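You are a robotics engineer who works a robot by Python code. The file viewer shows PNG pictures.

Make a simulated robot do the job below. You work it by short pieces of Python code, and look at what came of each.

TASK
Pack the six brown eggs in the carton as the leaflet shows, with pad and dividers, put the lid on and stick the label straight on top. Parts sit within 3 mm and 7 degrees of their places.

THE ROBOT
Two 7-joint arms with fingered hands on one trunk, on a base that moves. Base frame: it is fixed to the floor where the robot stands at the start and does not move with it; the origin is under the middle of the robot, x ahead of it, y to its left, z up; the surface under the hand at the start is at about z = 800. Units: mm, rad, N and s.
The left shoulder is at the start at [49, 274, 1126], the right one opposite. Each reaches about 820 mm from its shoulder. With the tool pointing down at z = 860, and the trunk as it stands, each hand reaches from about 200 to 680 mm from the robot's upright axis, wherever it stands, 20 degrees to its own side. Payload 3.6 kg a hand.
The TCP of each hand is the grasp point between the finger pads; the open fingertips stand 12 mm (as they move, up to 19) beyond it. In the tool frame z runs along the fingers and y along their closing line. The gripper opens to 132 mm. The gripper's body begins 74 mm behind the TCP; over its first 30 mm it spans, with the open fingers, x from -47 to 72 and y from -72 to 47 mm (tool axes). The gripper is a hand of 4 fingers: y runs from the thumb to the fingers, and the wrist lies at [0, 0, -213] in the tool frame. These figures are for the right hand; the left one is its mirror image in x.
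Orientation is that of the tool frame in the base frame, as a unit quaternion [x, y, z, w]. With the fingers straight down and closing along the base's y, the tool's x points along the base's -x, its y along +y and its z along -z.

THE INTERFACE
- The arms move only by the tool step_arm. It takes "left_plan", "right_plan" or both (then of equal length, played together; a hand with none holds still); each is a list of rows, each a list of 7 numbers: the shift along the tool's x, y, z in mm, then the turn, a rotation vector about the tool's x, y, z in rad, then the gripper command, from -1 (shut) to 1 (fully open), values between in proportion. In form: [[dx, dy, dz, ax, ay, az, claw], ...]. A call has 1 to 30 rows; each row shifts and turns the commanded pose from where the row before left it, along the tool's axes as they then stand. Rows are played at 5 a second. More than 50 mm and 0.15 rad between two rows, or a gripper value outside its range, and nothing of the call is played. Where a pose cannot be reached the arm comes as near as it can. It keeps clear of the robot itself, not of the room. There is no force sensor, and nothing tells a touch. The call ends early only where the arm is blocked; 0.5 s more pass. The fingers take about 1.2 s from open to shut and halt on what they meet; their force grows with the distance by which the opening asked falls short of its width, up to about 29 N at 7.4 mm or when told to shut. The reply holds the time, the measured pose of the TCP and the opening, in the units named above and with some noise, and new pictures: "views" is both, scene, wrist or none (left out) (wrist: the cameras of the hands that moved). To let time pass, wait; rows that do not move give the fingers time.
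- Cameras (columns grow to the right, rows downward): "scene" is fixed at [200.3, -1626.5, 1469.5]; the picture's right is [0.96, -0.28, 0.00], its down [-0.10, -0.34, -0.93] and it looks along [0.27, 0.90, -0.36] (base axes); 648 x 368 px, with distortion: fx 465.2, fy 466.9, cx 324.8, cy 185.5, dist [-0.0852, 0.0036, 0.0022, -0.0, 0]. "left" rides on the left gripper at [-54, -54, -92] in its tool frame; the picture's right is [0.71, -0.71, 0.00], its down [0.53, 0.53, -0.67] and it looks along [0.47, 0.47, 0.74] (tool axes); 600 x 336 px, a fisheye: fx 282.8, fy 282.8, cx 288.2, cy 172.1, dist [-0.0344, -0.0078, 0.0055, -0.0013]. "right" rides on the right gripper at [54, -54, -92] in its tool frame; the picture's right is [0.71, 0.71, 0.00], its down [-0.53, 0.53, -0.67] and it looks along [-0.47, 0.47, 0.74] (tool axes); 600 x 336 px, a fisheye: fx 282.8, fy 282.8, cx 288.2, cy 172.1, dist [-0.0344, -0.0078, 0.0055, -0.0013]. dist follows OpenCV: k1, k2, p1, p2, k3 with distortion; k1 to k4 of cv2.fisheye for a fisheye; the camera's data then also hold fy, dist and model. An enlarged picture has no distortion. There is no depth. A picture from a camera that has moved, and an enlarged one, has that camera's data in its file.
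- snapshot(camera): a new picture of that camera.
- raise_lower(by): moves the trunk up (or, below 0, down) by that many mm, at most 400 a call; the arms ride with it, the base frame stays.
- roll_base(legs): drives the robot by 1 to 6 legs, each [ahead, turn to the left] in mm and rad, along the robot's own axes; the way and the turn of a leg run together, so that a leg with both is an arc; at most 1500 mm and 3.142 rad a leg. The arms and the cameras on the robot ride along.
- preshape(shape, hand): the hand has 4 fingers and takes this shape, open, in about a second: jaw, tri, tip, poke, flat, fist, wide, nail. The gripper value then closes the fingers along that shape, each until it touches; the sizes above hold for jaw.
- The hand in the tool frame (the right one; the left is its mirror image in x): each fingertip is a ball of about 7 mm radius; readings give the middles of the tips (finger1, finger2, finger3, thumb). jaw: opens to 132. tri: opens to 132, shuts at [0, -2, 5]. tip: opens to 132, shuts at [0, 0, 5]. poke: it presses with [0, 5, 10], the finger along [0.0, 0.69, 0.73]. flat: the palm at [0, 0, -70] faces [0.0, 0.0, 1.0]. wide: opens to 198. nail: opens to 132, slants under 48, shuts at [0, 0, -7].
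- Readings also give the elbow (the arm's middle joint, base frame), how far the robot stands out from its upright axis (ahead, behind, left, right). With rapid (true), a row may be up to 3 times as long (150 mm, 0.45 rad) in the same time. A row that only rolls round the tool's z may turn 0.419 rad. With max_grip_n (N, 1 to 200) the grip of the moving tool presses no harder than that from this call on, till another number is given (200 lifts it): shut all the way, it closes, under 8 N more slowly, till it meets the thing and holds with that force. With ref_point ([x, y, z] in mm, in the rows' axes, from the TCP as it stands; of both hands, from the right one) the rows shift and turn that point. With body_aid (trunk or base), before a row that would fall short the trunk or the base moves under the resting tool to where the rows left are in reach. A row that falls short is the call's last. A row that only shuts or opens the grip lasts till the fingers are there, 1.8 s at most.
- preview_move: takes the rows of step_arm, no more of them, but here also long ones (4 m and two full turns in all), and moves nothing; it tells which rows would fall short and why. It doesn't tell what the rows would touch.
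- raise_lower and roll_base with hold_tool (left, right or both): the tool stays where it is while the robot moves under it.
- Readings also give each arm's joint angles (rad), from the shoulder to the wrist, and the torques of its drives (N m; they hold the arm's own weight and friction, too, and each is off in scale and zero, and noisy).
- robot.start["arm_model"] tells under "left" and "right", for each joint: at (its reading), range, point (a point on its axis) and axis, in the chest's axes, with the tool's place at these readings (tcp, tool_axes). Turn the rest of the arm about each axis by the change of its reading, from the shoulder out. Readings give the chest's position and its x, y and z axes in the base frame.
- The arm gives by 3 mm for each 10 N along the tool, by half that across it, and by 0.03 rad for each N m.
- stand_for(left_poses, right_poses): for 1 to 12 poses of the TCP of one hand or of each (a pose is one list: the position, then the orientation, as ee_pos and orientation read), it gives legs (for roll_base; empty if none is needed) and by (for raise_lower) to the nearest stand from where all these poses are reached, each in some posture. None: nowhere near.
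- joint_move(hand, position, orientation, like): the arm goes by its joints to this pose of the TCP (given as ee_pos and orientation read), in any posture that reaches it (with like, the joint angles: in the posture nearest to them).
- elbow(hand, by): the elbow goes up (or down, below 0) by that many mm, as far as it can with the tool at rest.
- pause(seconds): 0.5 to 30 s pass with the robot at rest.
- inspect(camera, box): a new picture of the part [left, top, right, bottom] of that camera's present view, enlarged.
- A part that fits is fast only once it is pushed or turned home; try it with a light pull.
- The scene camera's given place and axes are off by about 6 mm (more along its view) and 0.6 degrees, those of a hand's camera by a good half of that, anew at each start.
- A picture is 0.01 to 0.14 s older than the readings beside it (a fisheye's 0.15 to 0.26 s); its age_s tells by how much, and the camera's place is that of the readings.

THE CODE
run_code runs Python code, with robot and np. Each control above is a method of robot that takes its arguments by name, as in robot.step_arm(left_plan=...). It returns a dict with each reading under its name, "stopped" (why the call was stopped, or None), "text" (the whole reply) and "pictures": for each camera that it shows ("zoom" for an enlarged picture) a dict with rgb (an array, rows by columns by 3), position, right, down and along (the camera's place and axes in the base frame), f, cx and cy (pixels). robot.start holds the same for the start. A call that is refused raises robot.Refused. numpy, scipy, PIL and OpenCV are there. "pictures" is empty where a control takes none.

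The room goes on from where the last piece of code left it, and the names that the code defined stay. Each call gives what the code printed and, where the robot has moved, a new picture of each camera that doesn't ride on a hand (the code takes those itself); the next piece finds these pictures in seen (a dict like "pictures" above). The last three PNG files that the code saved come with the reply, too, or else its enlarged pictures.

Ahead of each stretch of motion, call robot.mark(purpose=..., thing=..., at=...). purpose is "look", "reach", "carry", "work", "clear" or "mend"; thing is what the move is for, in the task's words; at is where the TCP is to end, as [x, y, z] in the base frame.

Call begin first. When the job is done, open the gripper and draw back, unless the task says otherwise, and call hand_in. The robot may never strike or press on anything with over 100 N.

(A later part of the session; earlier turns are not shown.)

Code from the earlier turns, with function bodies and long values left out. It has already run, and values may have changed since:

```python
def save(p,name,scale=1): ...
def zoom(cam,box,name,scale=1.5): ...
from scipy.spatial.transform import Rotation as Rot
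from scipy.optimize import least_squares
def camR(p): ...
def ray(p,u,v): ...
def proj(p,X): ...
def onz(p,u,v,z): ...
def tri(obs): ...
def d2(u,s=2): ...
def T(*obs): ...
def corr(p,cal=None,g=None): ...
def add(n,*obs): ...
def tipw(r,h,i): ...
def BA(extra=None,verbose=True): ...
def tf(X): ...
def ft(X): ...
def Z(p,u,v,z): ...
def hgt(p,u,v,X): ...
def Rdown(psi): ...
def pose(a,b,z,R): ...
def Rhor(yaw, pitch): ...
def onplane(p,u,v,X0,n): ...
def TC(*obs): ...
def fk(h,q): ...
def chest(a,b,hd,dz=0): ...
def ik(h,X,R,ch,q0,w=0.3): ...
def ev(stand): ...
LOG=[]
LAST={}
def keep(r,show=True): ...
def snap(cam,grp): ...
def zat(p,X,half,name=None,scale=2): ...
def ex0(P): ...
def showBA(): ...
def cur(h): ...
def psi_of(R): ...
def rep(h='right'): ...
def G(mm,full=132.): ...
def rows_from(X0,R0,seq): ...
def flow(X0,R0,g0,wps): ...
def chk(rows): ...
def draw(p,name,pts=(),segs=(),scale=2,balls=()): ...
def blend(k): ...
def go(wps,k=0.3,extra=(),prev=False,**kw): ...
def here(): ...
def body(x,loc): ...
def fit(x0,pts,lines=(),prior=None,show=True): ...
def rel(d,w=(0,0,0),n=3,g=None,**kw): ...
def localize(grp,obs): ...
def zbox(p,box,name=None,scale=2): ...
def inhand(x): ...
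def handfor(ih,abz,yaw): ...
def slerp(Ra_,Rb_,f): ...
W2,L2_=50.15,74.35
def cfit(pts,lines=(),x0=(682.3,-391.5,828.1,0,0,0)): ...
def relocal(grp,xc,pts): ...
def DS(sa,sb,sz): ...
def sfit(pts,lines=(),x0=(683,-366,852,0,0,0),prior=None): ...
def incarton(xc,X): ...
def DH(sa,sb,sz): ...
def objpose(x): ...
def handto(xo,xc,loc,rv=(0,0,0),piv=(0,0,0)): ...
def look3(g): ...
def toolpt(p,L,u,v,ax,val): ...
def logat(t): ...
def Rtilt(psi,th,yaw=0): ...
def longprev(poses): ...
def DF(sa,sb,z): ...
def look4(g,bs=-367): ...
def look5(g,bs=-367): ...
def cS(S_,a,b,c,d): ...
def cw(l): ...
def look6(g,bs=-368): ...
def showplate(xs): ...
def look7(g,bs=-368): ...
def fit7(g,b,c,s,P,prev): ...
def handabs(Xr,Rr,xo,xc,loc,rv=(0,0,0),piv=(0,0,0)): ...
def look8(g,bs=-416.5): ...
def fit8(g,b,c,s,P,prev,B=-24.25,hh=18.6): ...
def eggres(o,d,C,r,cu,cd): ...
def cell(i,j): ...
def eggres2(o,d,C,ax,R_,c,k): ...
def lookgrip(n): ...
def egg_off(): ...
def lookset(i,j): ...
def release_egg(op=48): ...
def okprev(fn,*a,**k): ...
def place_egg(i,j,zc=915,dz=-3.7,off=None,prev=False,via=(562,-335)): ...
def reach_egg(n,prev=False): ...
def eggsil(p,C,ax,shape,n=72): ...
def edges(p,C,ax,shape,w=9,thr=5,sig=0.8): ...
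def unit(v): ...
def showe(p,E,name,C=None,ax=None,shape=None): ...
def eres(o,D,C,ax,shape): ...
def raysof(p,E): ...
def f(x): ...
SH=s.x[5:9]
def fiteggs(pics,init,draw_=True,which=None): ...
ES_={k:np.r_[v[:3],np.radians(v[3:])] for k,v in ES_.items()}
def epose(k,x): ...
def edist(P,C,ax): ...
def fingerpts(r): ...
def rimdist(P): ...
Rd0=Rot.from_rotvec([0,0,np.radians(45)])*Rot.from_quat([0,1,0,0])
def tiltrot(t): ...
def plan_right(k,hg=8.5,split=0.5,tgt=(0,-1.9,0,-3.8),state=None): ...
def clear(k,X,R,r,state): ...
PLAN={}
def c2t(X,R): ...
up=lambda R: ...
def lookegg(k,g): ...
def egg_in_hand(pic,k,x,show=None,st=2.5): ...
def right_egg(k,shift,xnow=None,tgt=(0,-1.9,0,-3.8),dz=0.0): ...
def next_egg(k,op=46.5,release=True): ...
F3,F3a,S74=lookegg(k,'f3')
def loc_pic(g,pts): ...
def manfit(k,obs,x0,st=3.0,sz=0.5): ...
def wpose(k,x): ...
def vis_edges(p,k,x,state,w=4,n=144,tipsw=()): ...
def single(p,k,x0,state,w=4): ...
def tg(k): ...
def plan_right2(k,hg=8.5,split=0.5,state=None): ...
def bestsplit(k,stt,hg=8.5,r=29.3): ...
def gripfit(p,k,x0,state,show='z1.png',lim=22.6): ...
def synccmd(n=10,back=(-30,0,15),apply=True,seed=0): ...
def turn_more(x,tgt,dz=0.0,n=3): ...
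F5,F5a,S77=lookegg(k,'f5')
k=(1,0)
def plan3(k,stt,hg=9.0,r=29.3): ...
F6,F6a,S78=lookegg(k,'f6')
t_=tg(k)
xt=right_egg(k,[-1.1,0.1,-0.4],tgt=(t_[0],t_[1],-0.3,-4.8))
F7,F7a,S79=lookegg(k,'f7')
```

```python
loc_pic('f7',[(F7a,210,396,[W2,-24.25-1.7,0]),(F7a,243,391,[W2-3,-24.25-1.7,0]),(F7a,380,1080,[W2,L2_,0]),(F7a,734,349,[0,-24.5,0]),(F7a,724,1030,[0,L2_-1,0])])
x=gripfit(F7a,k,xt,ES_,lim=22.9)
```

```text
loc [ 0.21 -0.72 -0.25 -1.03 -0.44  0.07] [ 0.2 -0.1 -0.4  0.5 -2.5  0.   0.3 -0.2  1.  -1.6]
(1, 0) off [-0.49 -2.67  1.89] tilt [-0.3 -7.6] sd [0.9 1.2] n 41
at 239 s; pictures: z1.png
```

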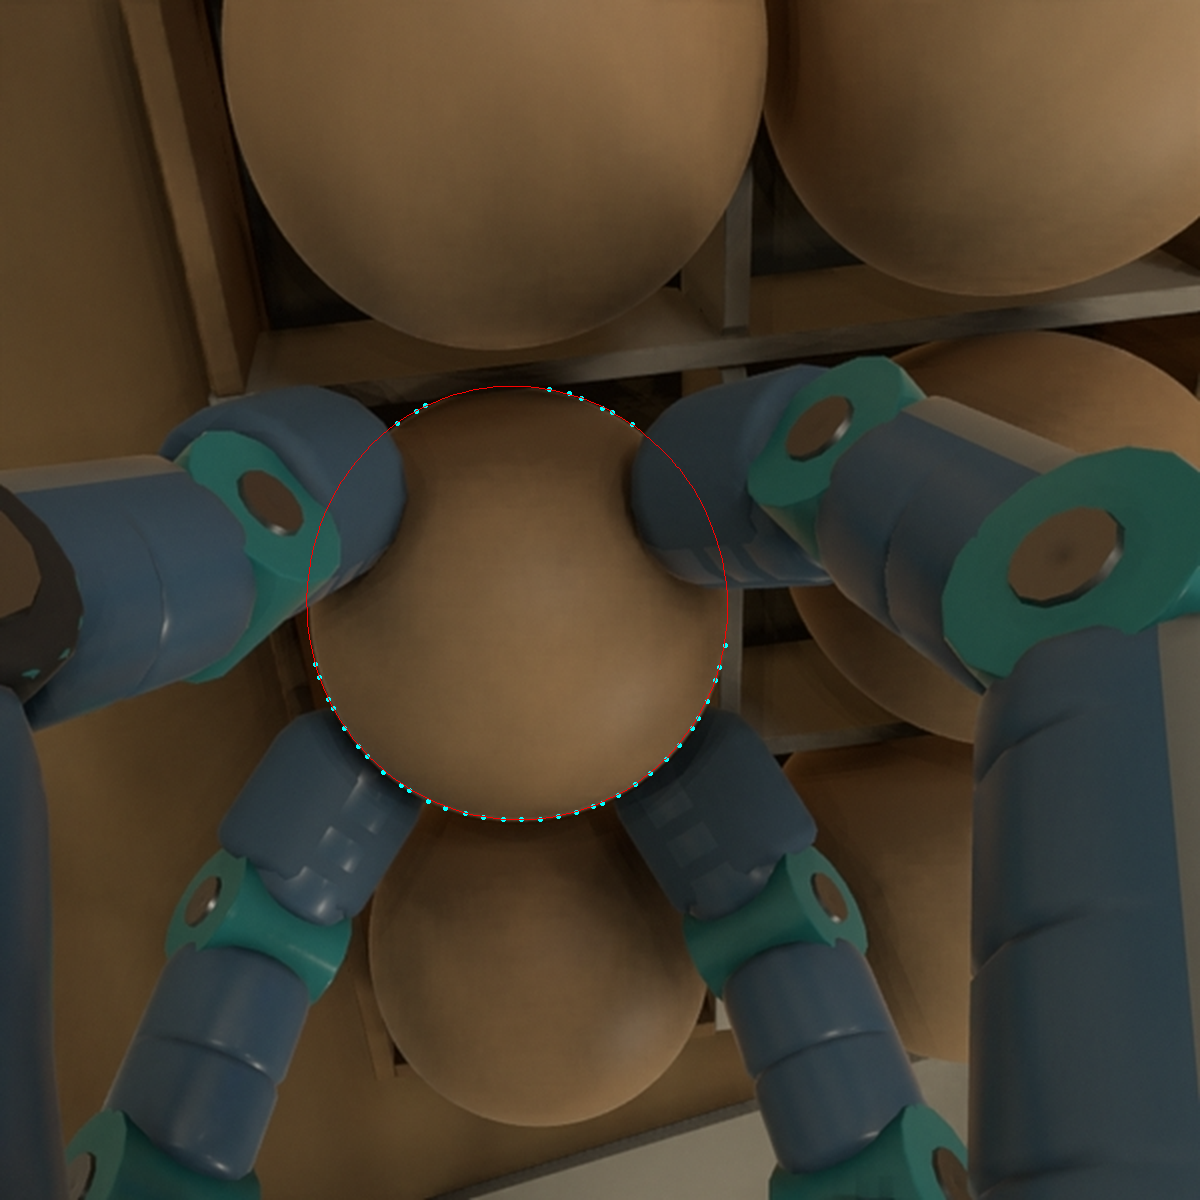

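```python
xt=turn_more(x,(-0.3,-2.7,-0.2,-5.5),dz=-0.3,n=2)
ES_[k]=np.array([-0.3,-2.7,1.8,-0.003,np.radians(-4.8)])
F8,F8a,S80=lookegg(k,'f8')
plan3((-1,0),ES_)
```

```text
dev [-0.06  0.03  1.35] [-1.4 -0.3  2.5]
right tcp [ 708.51 -391.51  849.3 ] psi 41.66 zaxis [-107. -163. -981.] gap 33.3 q [1.414, 0.456, -1.337, 0.463, -1.676, 1.555, 1.133] el [ 449.84 -404.71 1107.1 ] t 240.3
(-1, 0) clear 1.6 (4.5, np.float64(0.8), np.float64(0.5)) [[ 7.8  9.5  5.4  5.   7.   6.8  1.9  4. ]
 [ 3.3  4.6 11.4  9.6  9.8  8.1  6.7  8.1]]
at 240 s; pictures: scene, z1.png, z2.png
```

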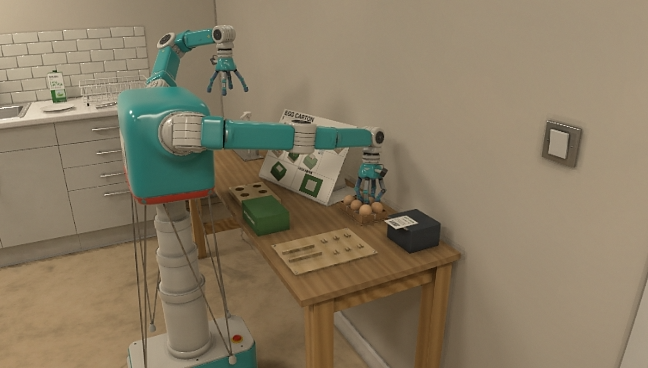

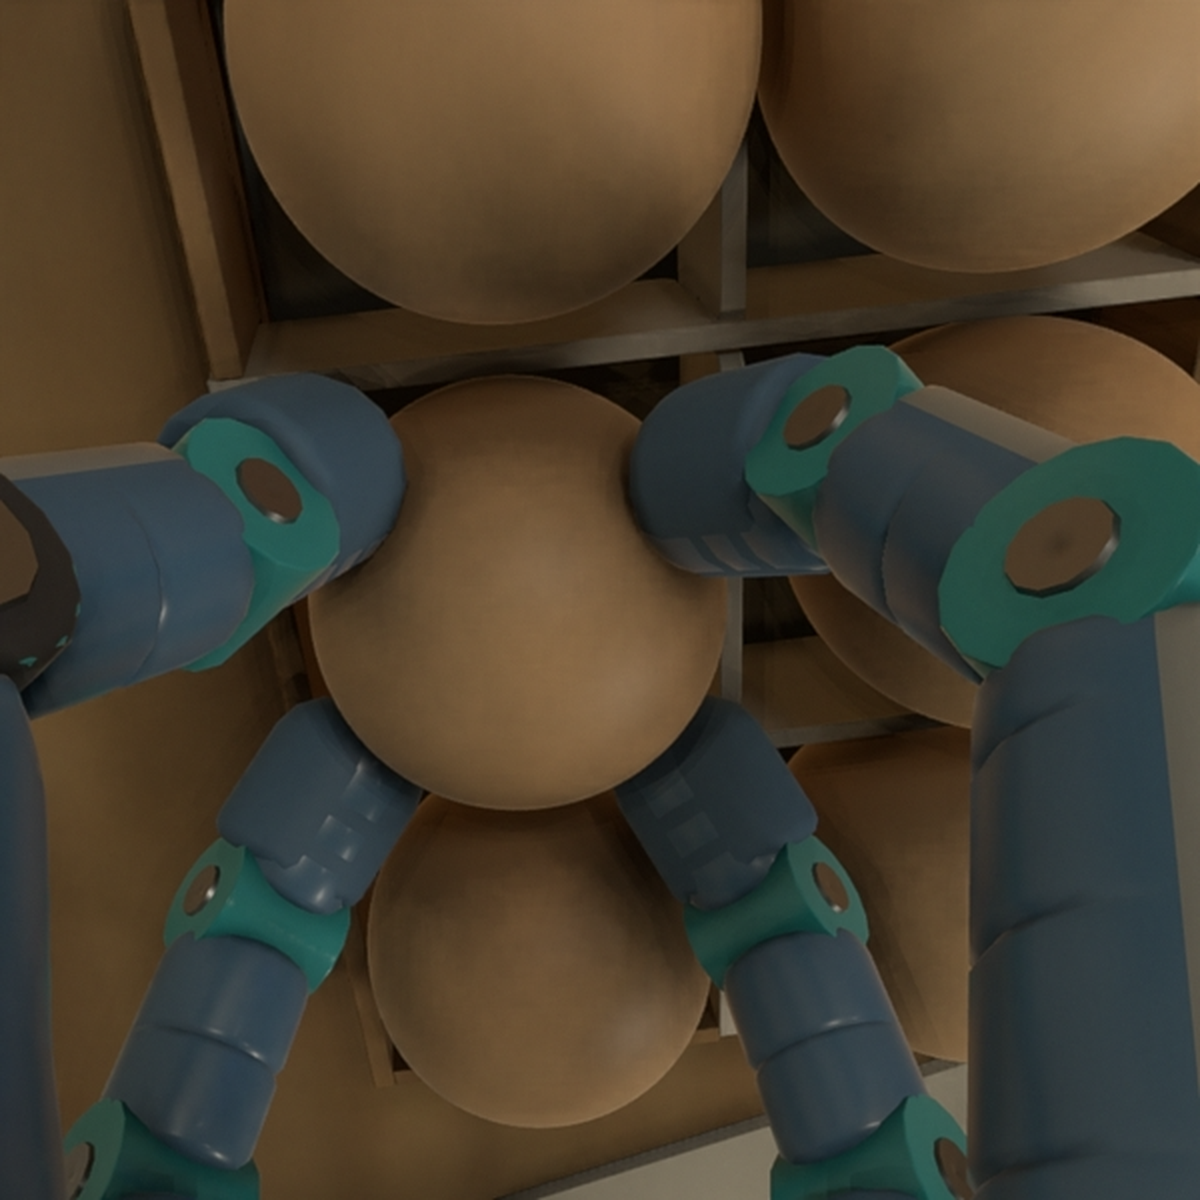

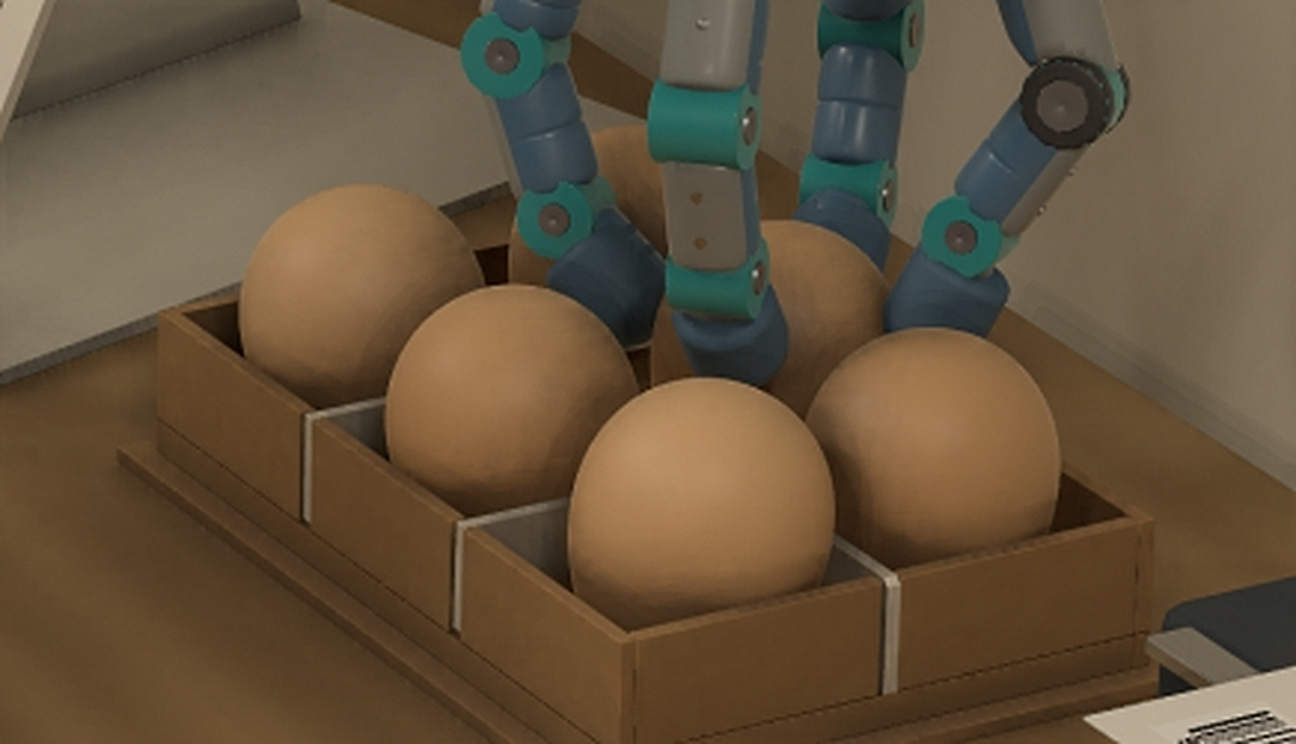

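```python
k=(-1,0)
next_egg(k,op=45.5)
F9,F9a,S81=lookegg(k,'f9')
```

```text
dev [ 1.97 -1.14 -0.05] [-1.6 -0.7 -2. ]
right tcp [ 710.54 -392.68  847.9 ] psi 41.40 zaxis [-108. -162. -981.] gap 43.2 q [1.415, 0.445, -1.337, 0.44, -1.676, 1.553, 1.121] el [ 450.24 -405.29 1105.1 ] t 241.4
radii [28.9 29.3 28.8 30.5]
dev [-0.6  -1.08  0.54] [-5.2  5.7 -0.6]
right tcp [ 653.74 -396.42  848.2 ] psi 50.08 zaxis [ 144.   42. -989.] gap 46.6 q [1.208, 0.972, -1.237, 1.424, -1.717, 1.267, 1.398] el [ 384.33 -566.33 1107.3 ] t 244.0
[[30.2, -0.3, 5.7], [-0.3, 29.4, 4.3], [-28.8, 0.5, 4.6], [-0.3, -30.4, 5.4]]
at 244 s; pictures: scene, z1.png, z2.png
```

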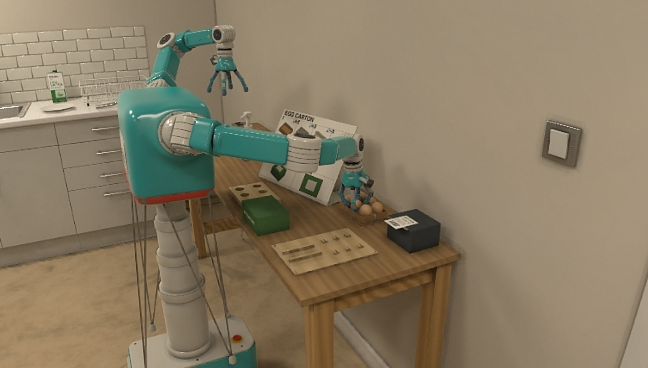

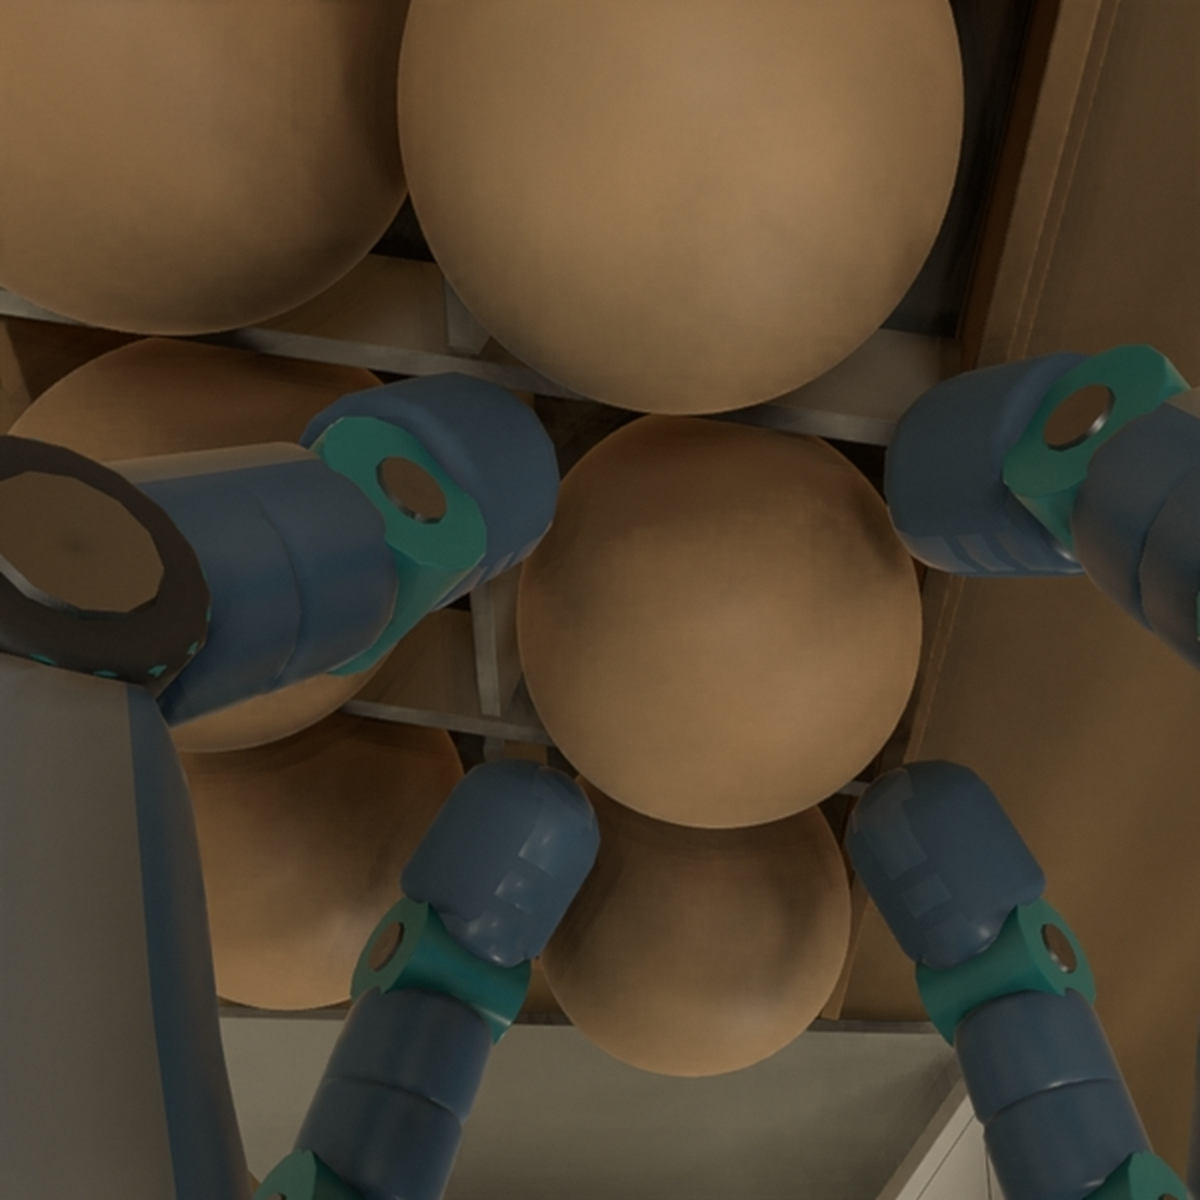

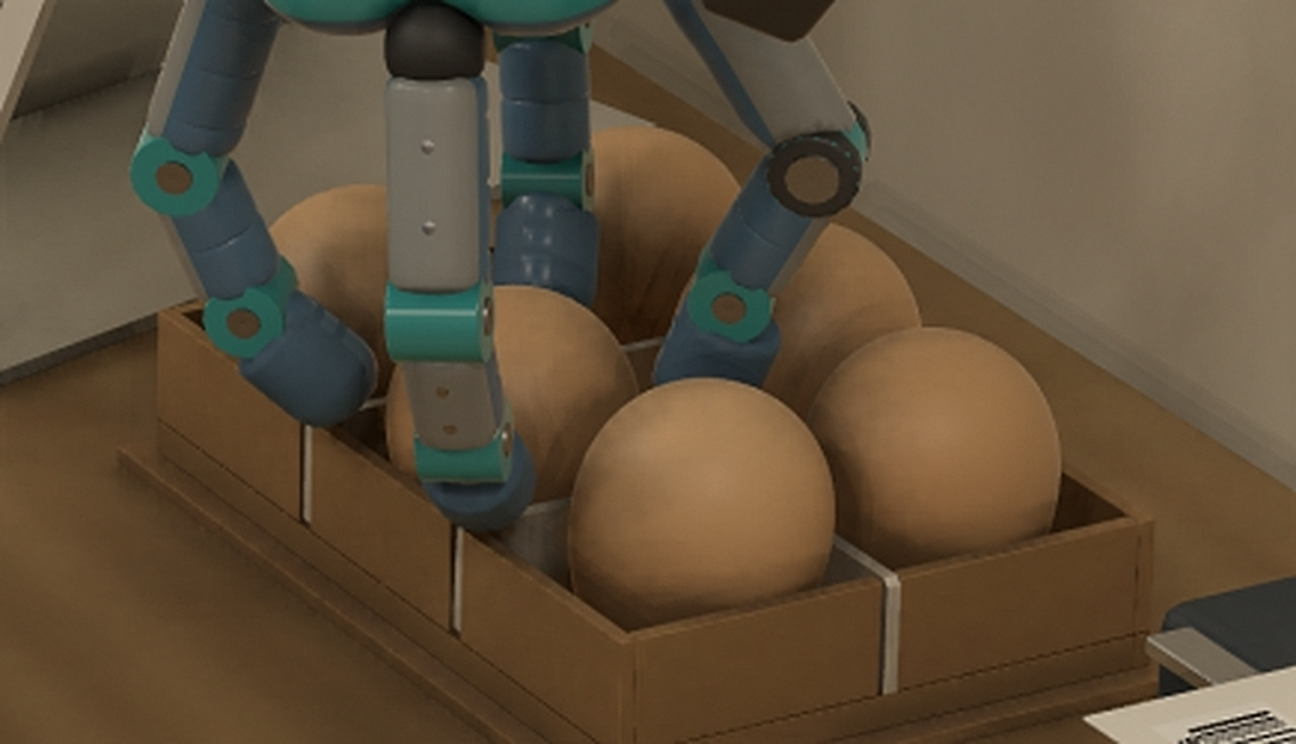

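```python
def Utool(p,k,pts,x,log=None):
    l=log or LAST; X=np.array(l['right_ee_pos']); R=Rot.from_quat(l['right_orientation']); q=corr(p,None,np.zeros(6)); RR=[ray(q,d2(u),d2(v)) for u,v in pts]; C,ax=wpose(k,x)
    s=least_squares(lambda c:[eres(o,unit(d)[None],c,ax,SH)[0] for o,d in RR],C); U=s.x+4.8*ax; u=R.inv().apply(U-X)
    print('U tool',u.round(2),'table offset from tips',tf(R.apply([u[0]-0.5,u[1]+1.0,0])).round(2),'hg %.1f'%(u[2]-5)); return u
Lg=lambda tt:[l for l in LOG if l['t']==tt][0]
Utool(F3a,(1,-1),[(331,595),(756,605),(545,818)],np.r_[-2.2,-2.4,1,np.radians([-13.8,-8.2])],Lg(227.7))
Utool(F6a,(1,0),[(306,600),(720,590),(515,808)],np.r_[.6,-2.6,1.2,np.radians([-6.5,-12])],Lg(236.4))
Utool(F7a,(1,0),[(308,620),(728,605),(522,820)],np.r_[-.5,-2.6,1.8,np.radians([-.3,-6.5])],Lg(239.3)); print(Lg(239.3)['right_fingertips'])
Utool(F5a,(1,-1),[(338,605),(765,605),(552,815)],ES_[(1,-1)],Lg(232.5)); print(Lg(232.5)['right_fingertips'])
Utool(F9a,k,[(517,620),(922,625),(718,828)],ES_[k])
```

```text
U tool [-0.92  0.46 14.41] table offset from tips [-0.06  2.03  0.06] hg 9.4
U tool [ 1.34  2.2  16.54] table offset from tips [-2.74  1.86  0.01] hg 11.5
U tool [ 0.24  0.01 14.62] table offset from tips [-0.47  0.93 -0.07] hg 9.6
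[[24.5, -0.1, 4.9], [-0.1, 23.5, 6.0], [-23.4, 0.1, 5.1], [-0.9, -22.9, 6.3]]
U tool [ 1.33 -2.7  13.21] table offset from tips [ 0.64 -1.78  0.04] hg 8.2
[[23.8, -0.1, 5.0], [-0.4, 23.7, 4.8], [-24.1, 0.6, 4.7], [-0.6, -25.1, 5.0]]
U tool [-1.86  0.01 16.74] table offset from tips [0.71 2.46 0.21] hg 11.7
at 244 s; pictures: none, as the robot has not moved
```

```python
ES_[(1,0)]=np.r_[2.5,-2.7,1.6,np.radians([5,-5.5])]
xt=right_egg(k,[0.4,0.6,-0.3],tgt=(-2.1,-2.4,-2.8,-3.0),dz=-0.2)
F10,F10a,S82=lookegg(k,'f10')
```

```text
dev [-0.28 -0.03 -1.22] [-3.6  4.  -0.4]
right tcp [ 654.27 -395.09  846.3 ] psi 50.08 zaxis [ 144.   42. -989.] gap 35.5 q [1.208, 0.969, -1.239, 1.424, -1.719, 1.267, 1.4] el [ 385.2  -564.24 1110.3 ] t 245.2
[[25.0, -1.0, 4.8], [0.2, 23.7, 4.8], [-22.4, 0.4, 5.0], [-0.9, -24.3, 5.4]]
dev [ 0.53 -0.07  0.43] [-2.3 -5.4 -1.3]
right tcp [ 657.51 -392.82  848.6 ] psi 50.79 zaxis [   7.  -89. -996.] gap 35.5 q [1.295, 0.836, -1.299, 1.236, -1.695, 1.449, 1.351] el [ 411.67 -523.3  1113.8 ] t 246.7
[[25.0, -1.0, 4.8], [0.2, 23.7, 4.8], [-22.4, 0.4, 5.0], [-0.9, -24.3, 5.4]]
at 247 s; pictures: scene, z1.png, z2.png
```

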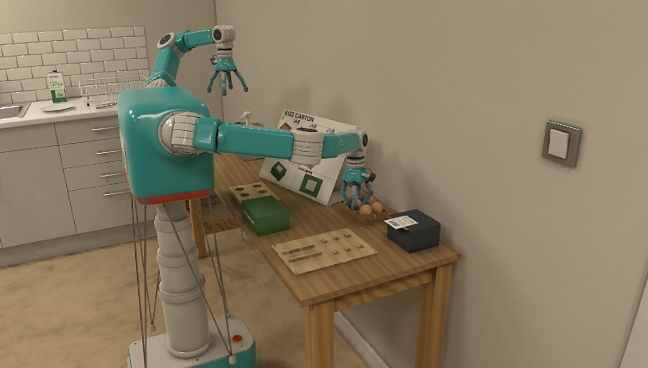

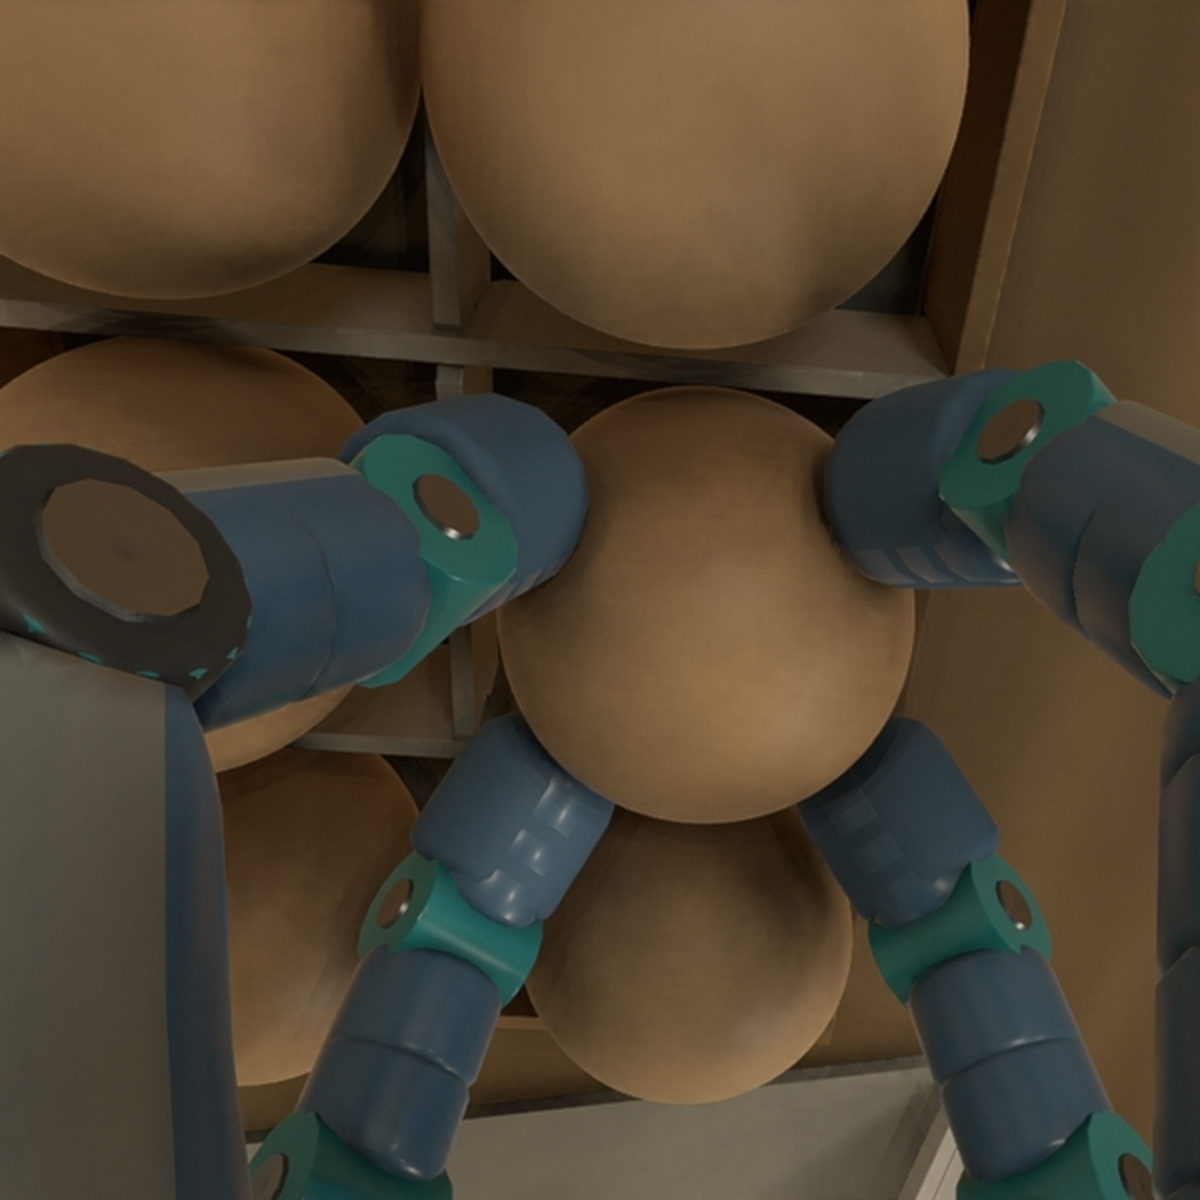

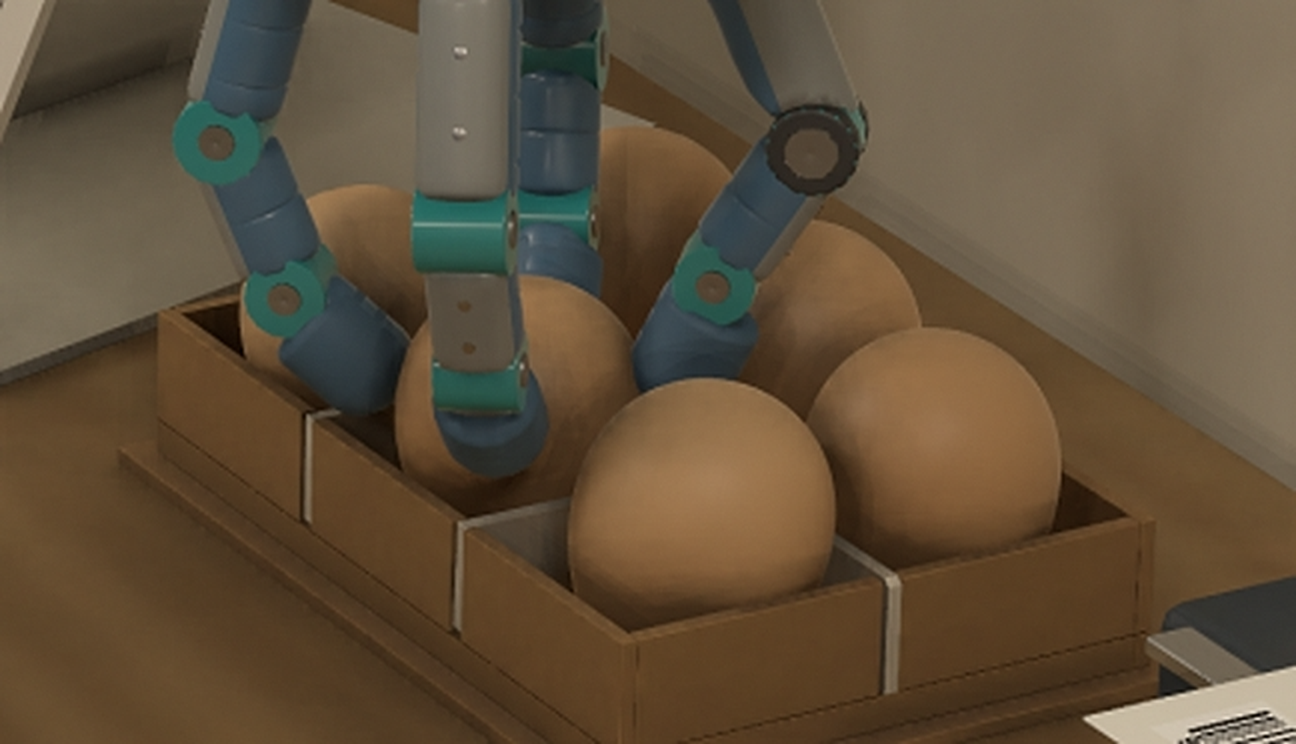

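```python
loc_pic('f10',[(F10a,448,348,[0.2,-24.5,0]),(F10a,954,373,[-W2+3,-24.25-1.7,0]),(F10a,830,1045,[-W2,L2_,0]),(F10a,463,748,[0.2,24.0,0])])
x=gripfit(F10a,k,xt,ES_,lim=22.9)
x2_=manfit(k,[(F10a,497,615),(F10a,916,620),(F10a,708,823),(S82,394,415),(S82,535,277)],x,st=0.5)
```

```text
loc [-1.01  0.03 -0.37 -0.13  0.36  0.76] [ 0.3 -0.8 -1.2  0.2  0.2 -0.4  1.7  1.1]
(-1, 0) off [-0.69 -1.59  1.62] tilt [-6.6 -6.1] sd [0.9 0.8] n 47
(-1, 0) off [-0.79 -2.08  1.47] tilt [-6.6 -6. ] [-0.12 -0.01  0.34 -0.41 -0.14]
at 247 s; pictures: z1.png
```

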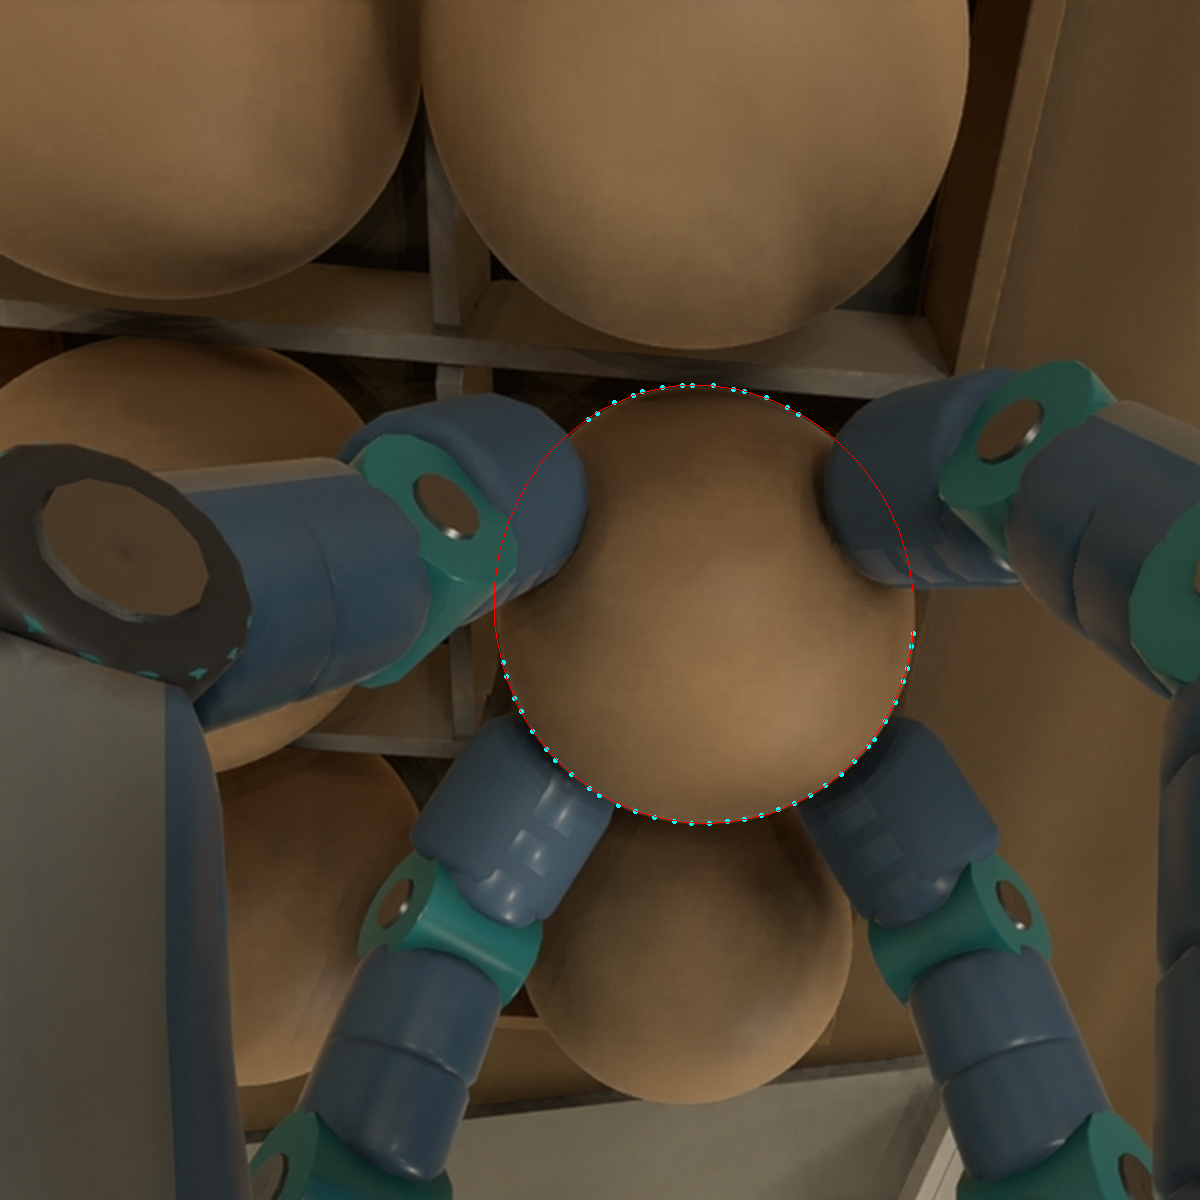

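```python
k=(-1,0)
xt=turn_more(x,(-2.1,-2.4,-2.6,-2.8))
P,a,s=lookegg(k,'E30')
save(P,'z3.png',2)
```

```text
dev [ 2.11 -0.33  0.8 ] [ 5.5 -2.5 -2.5]
right tcp [ 658.93 -392.86  848.9 ] psi 50.96 zaxis [ -63. -139. -988.] gap 35.5 q [1.323, 0.773, -1.323, 1.138, -1.679, 1.522, 1.314] el [ 421.96 -503.99 1113.1 ] t 247.9
at 248 s; pictures: scene, z1.png, z2.png, z3.png
```

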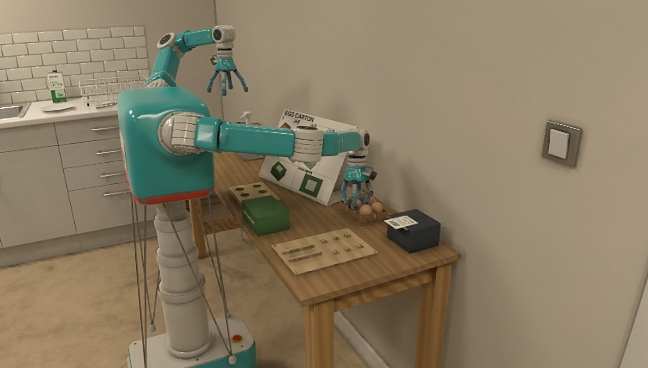

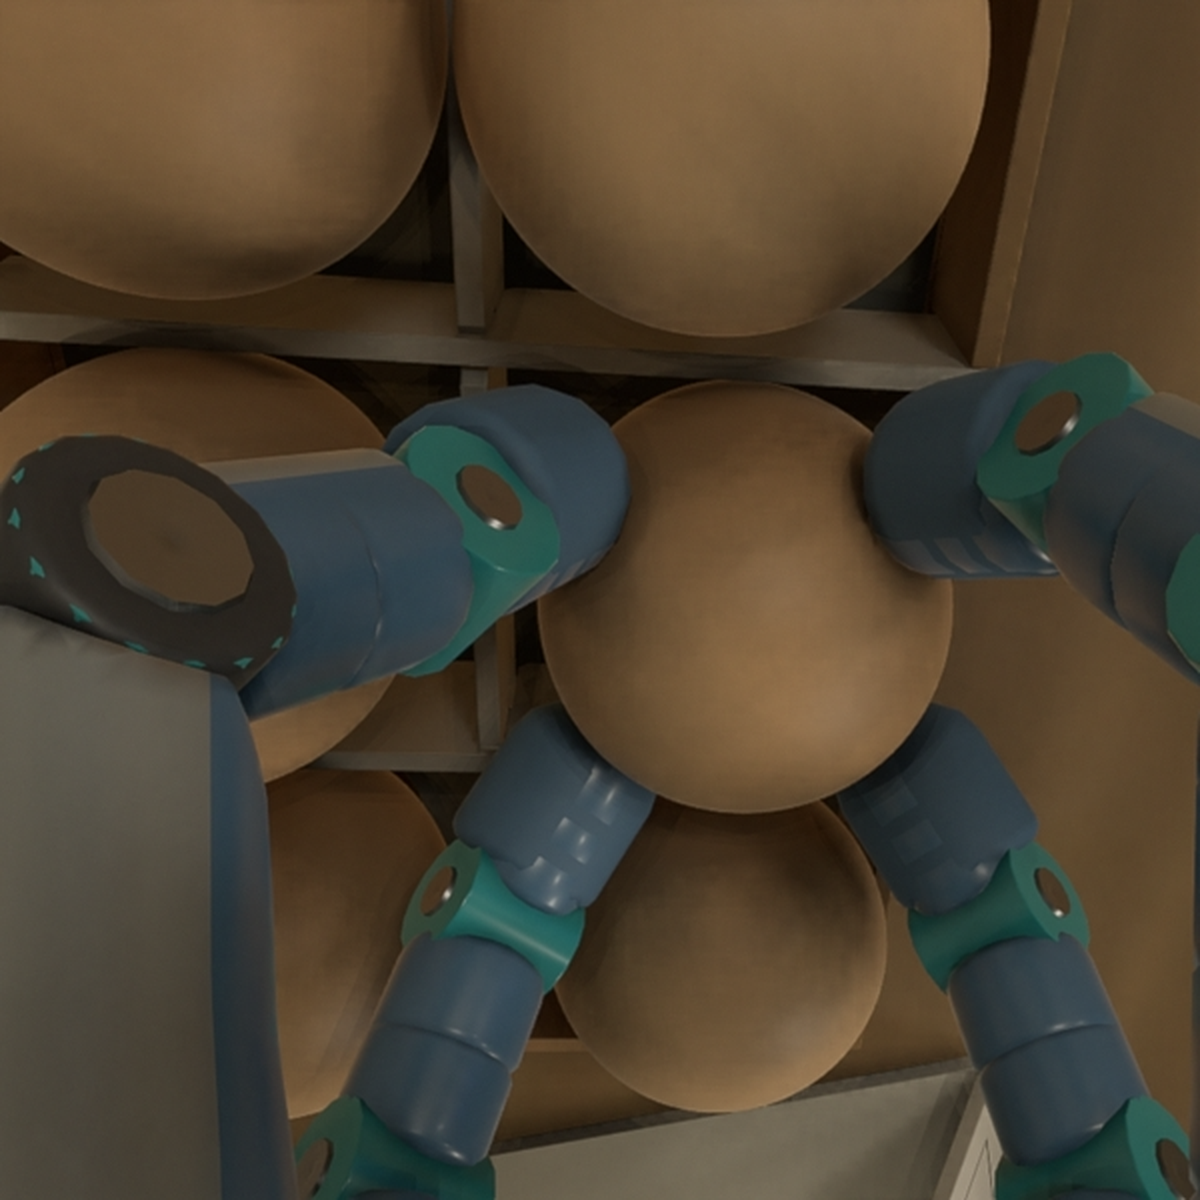

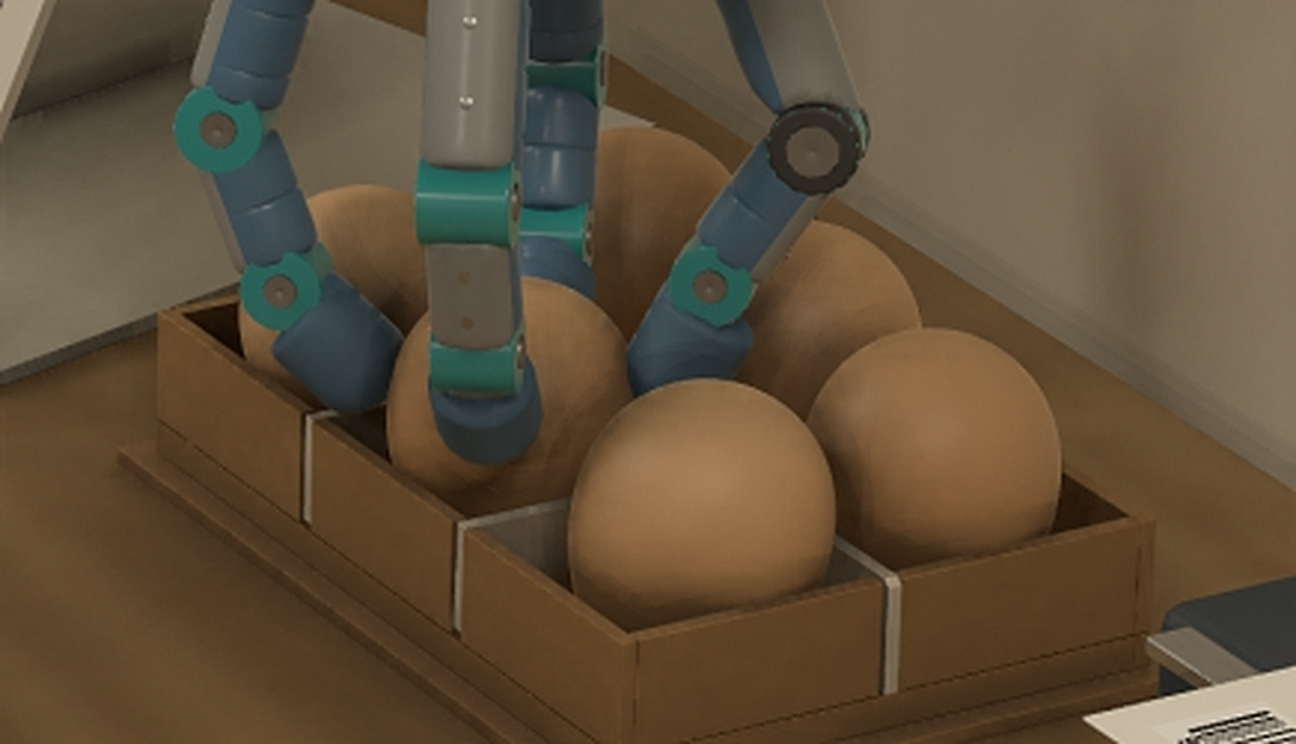

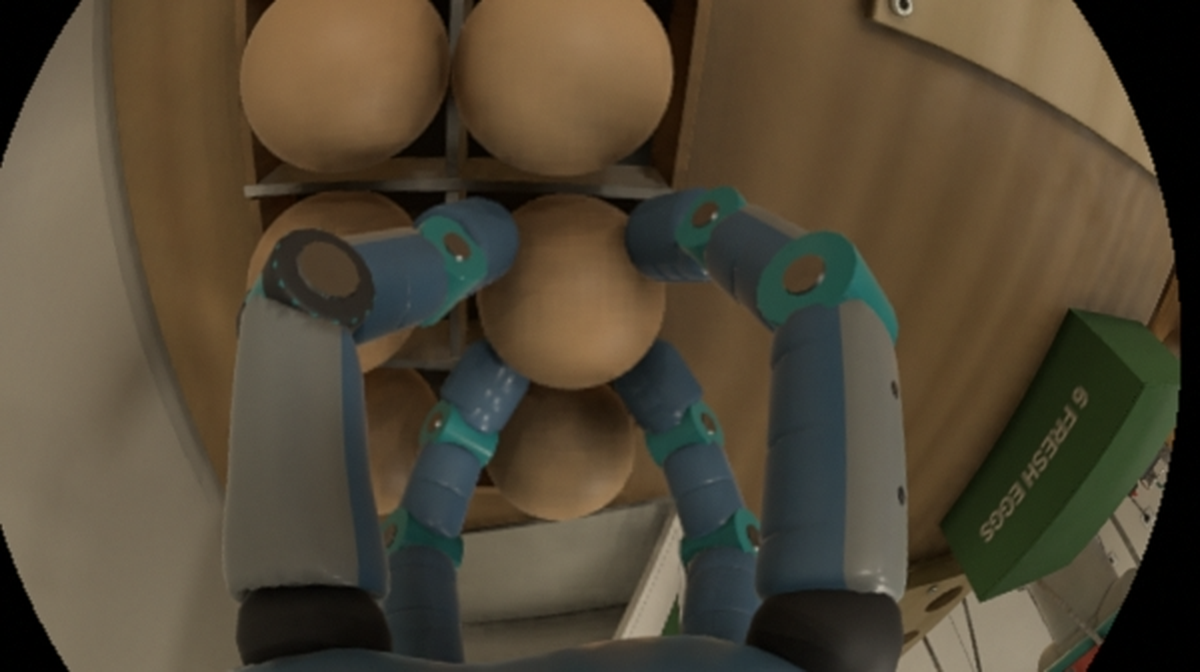

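```python
loc_pic('E30',[(a,472,350,(0,-24.25,0)),(a,488,760,(0,24.25,0)),(a,1002,367,(-50.15,-25.5,0))])
x=gripfit(a,k,xt,ES_,lim=22.9)
x2=gripfit(a,k,np.r_[xt[:3],np.radians([-6,-6])],ES_,lim=22.9,show=None)
```

```text
loc [ 0.12  0.09 -0.4   0.1  -0.24  0.36] [ 0.1 -0.4  1.8  0.5 -3.6 -0.1]
(-1, 0) off [-2.23 -1.92  1.58] tilt [-3.3 -4.7] sd [0.9 1.1] n 48
(-1, 0) off [-2.21 -1.89  1.5 ] tilt [-3.4 -4.4] sd [0.7 1. ] n 49
at 248 s; pictures: z1.png
```

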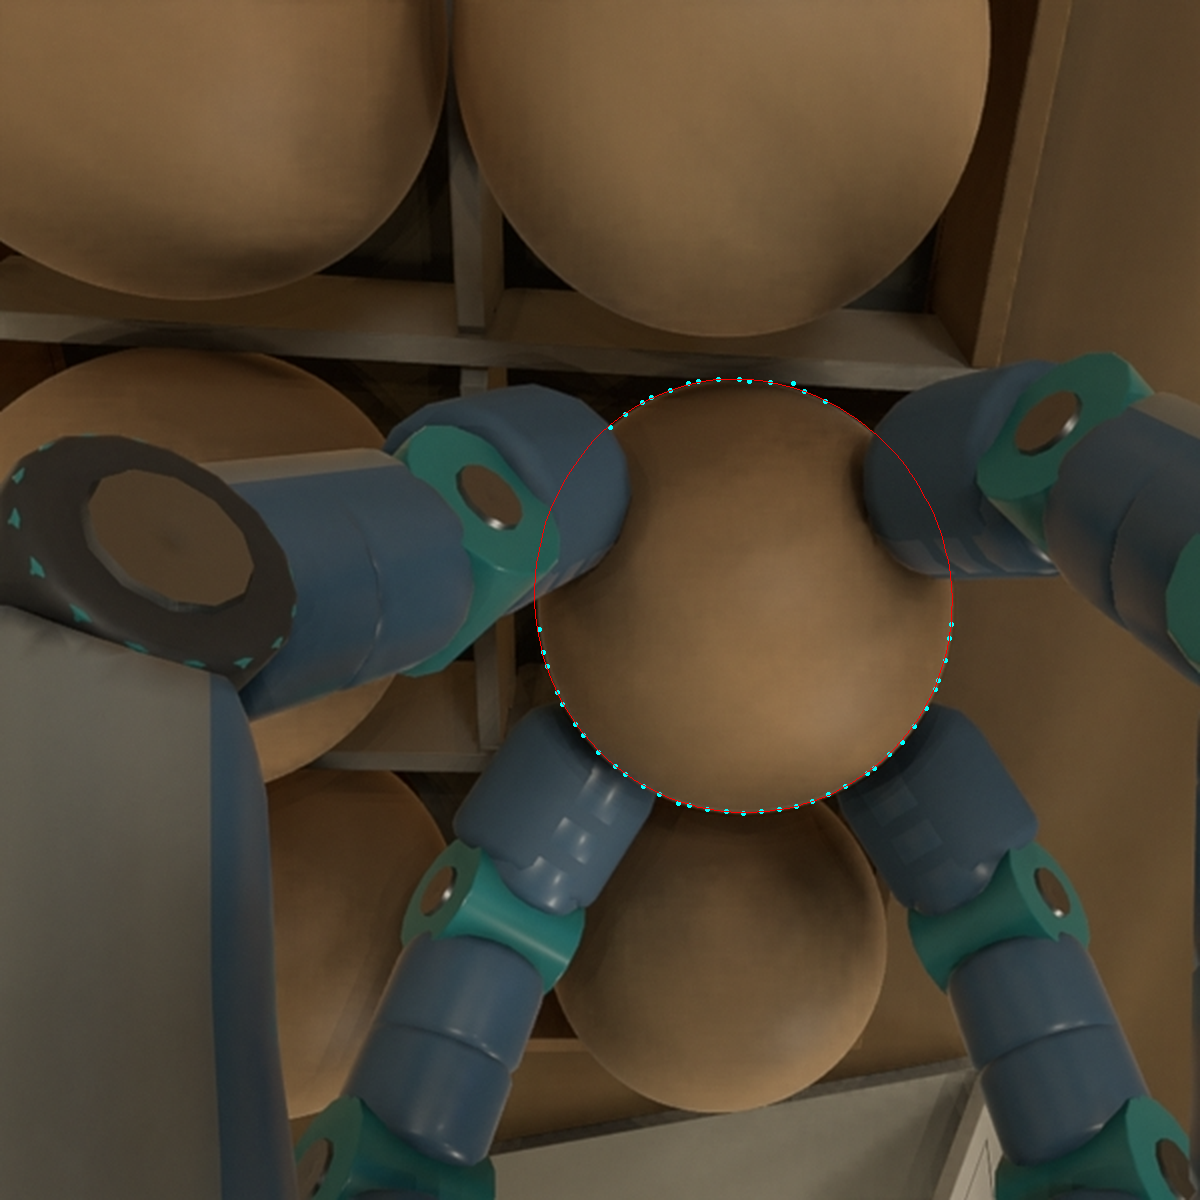

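```python
ES_[k]=np.r_[-2.2,-2.3,1.55,np.radians([-3.5,-5.0])]
TG={(-1,1):(-2.0,-2.3,-1.0,-1.5),(1,1):(2.0,-2.4,2.5,-1.5)}
def tg(k): return TG[k]
plan3((-1,1),ES_)
for (X,R) in PLAN[(-1,1)][:2]:
    Xt,Rt=c2t(X,R); print(Xt,tf(Rt.apply([0,0,1])),psi_of(Rt),np.linalg.norm(Xt-213*tf(Rt.apply([0,0,1]))-[144,-354,1165]))
TG[(1,1)]=(-2.0,-2.4,-1.5,-1.5); plan3((1,1),ES_)
TG[(1,1)]=(2.0,-2.4,2.5,-1.5); plan3((1,1),ES_)
for (X,R) in PLAN[(1,1)][:2]:
    Xt,Rt=c2t(X,R); print(Xt,tf(Rt.apply([0,0,1])),psi_of(Rt),np.linalg.norm(Xt-213*tf(Rt.apply([0,0,1]))-[144,-354,1165]))
```

```text
(-1, 1) clear 2.3 (0, np.float64(0.4), np.float64(0.5)) [[ 6.3 43.5 11.   5.7  8.4 45.2  9.   6.8]
 [ 3.8  7.  11.4  7.3 12.3  9.1  4.3  7.1]]
[ 654.6  -347.33  847.72] [ 0.08  0.08 -0.99] 45.88682861024827 504.3658133617277
[ 658.12 -344.3   848.6 ] [-0.12 -0.08 -0.99] 45.66802009823655 551.4185261188705
(1, 1) clear 2.9 (0, np.float64(0.4), np.float64(0.25)) [[ 3.7  9.6 43.   4.9  8.1  8.7 44.5  7. ]
 [ 6.3  8.4  9.2  7.2 11.5  5.9  5.1 10.3]]
(1, 1) clear 2.7 (9, np.float64(0.4), np.float64(0.5)) [[ 2.9  4.6 44.6  8.9  5.3  8.7 47.1 12.8]
 [ 4.8  8.1 11.   7.2 11.5  8.4  4.7  7.9]]
[ 706.81 -347.17  848.21] [ 0.05  0.09 -0.99] 54.941157945762995 562.7465929721391
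[ 710.15 -343.41  848.65] [-0.07 -0.09 -0.99] 54.81705314868398 591.5701303837968
at 248 s; pictures: none, as the robot has not moved
```

```python
k=(-1,1)
ok=next_egg(k); print(ok)
P,a,s=lookegg(k,'E31'); save(P,'z3.png',2)
```

```text
dev [ 0.21 -0.71 -1.4 ] [ 5.5 -2.5 -2.5]
right tcp [ 657.03 -393.24  846.7 ] psi 50.96 zaxis [ -63. -139. -988.] gap 44.3 q [1.321, 0.775, -1.325, 1.138, -1.679, 1.522, 1.314] el [ 421.03 -502.91 1111.2 ] t 249.1
radii [29.7 28.9 29.  28.8]
dev [0.83 1.07 0.58] [-2.1 -1.6  0.8]
right tcp [ 655.43 -346.26  848.3 ] psi 45.93 zaxis [  84.   78. -993.] gap 46.5 q [1.241, 0.859, -1.227, 1.354, -1.679, 1.321, 1.503] el [ 404.81 -535.81 1104.7 ] t 251.7
[[30.0, 0.4, 5.7], [0.0, 30.6, 5.2], [-29.9, -0.1, 5.0], [-0.3, -30.7, 4.5]]
True
at 252 s; pictures: scene, z1.png, z2.png, z3.png
```

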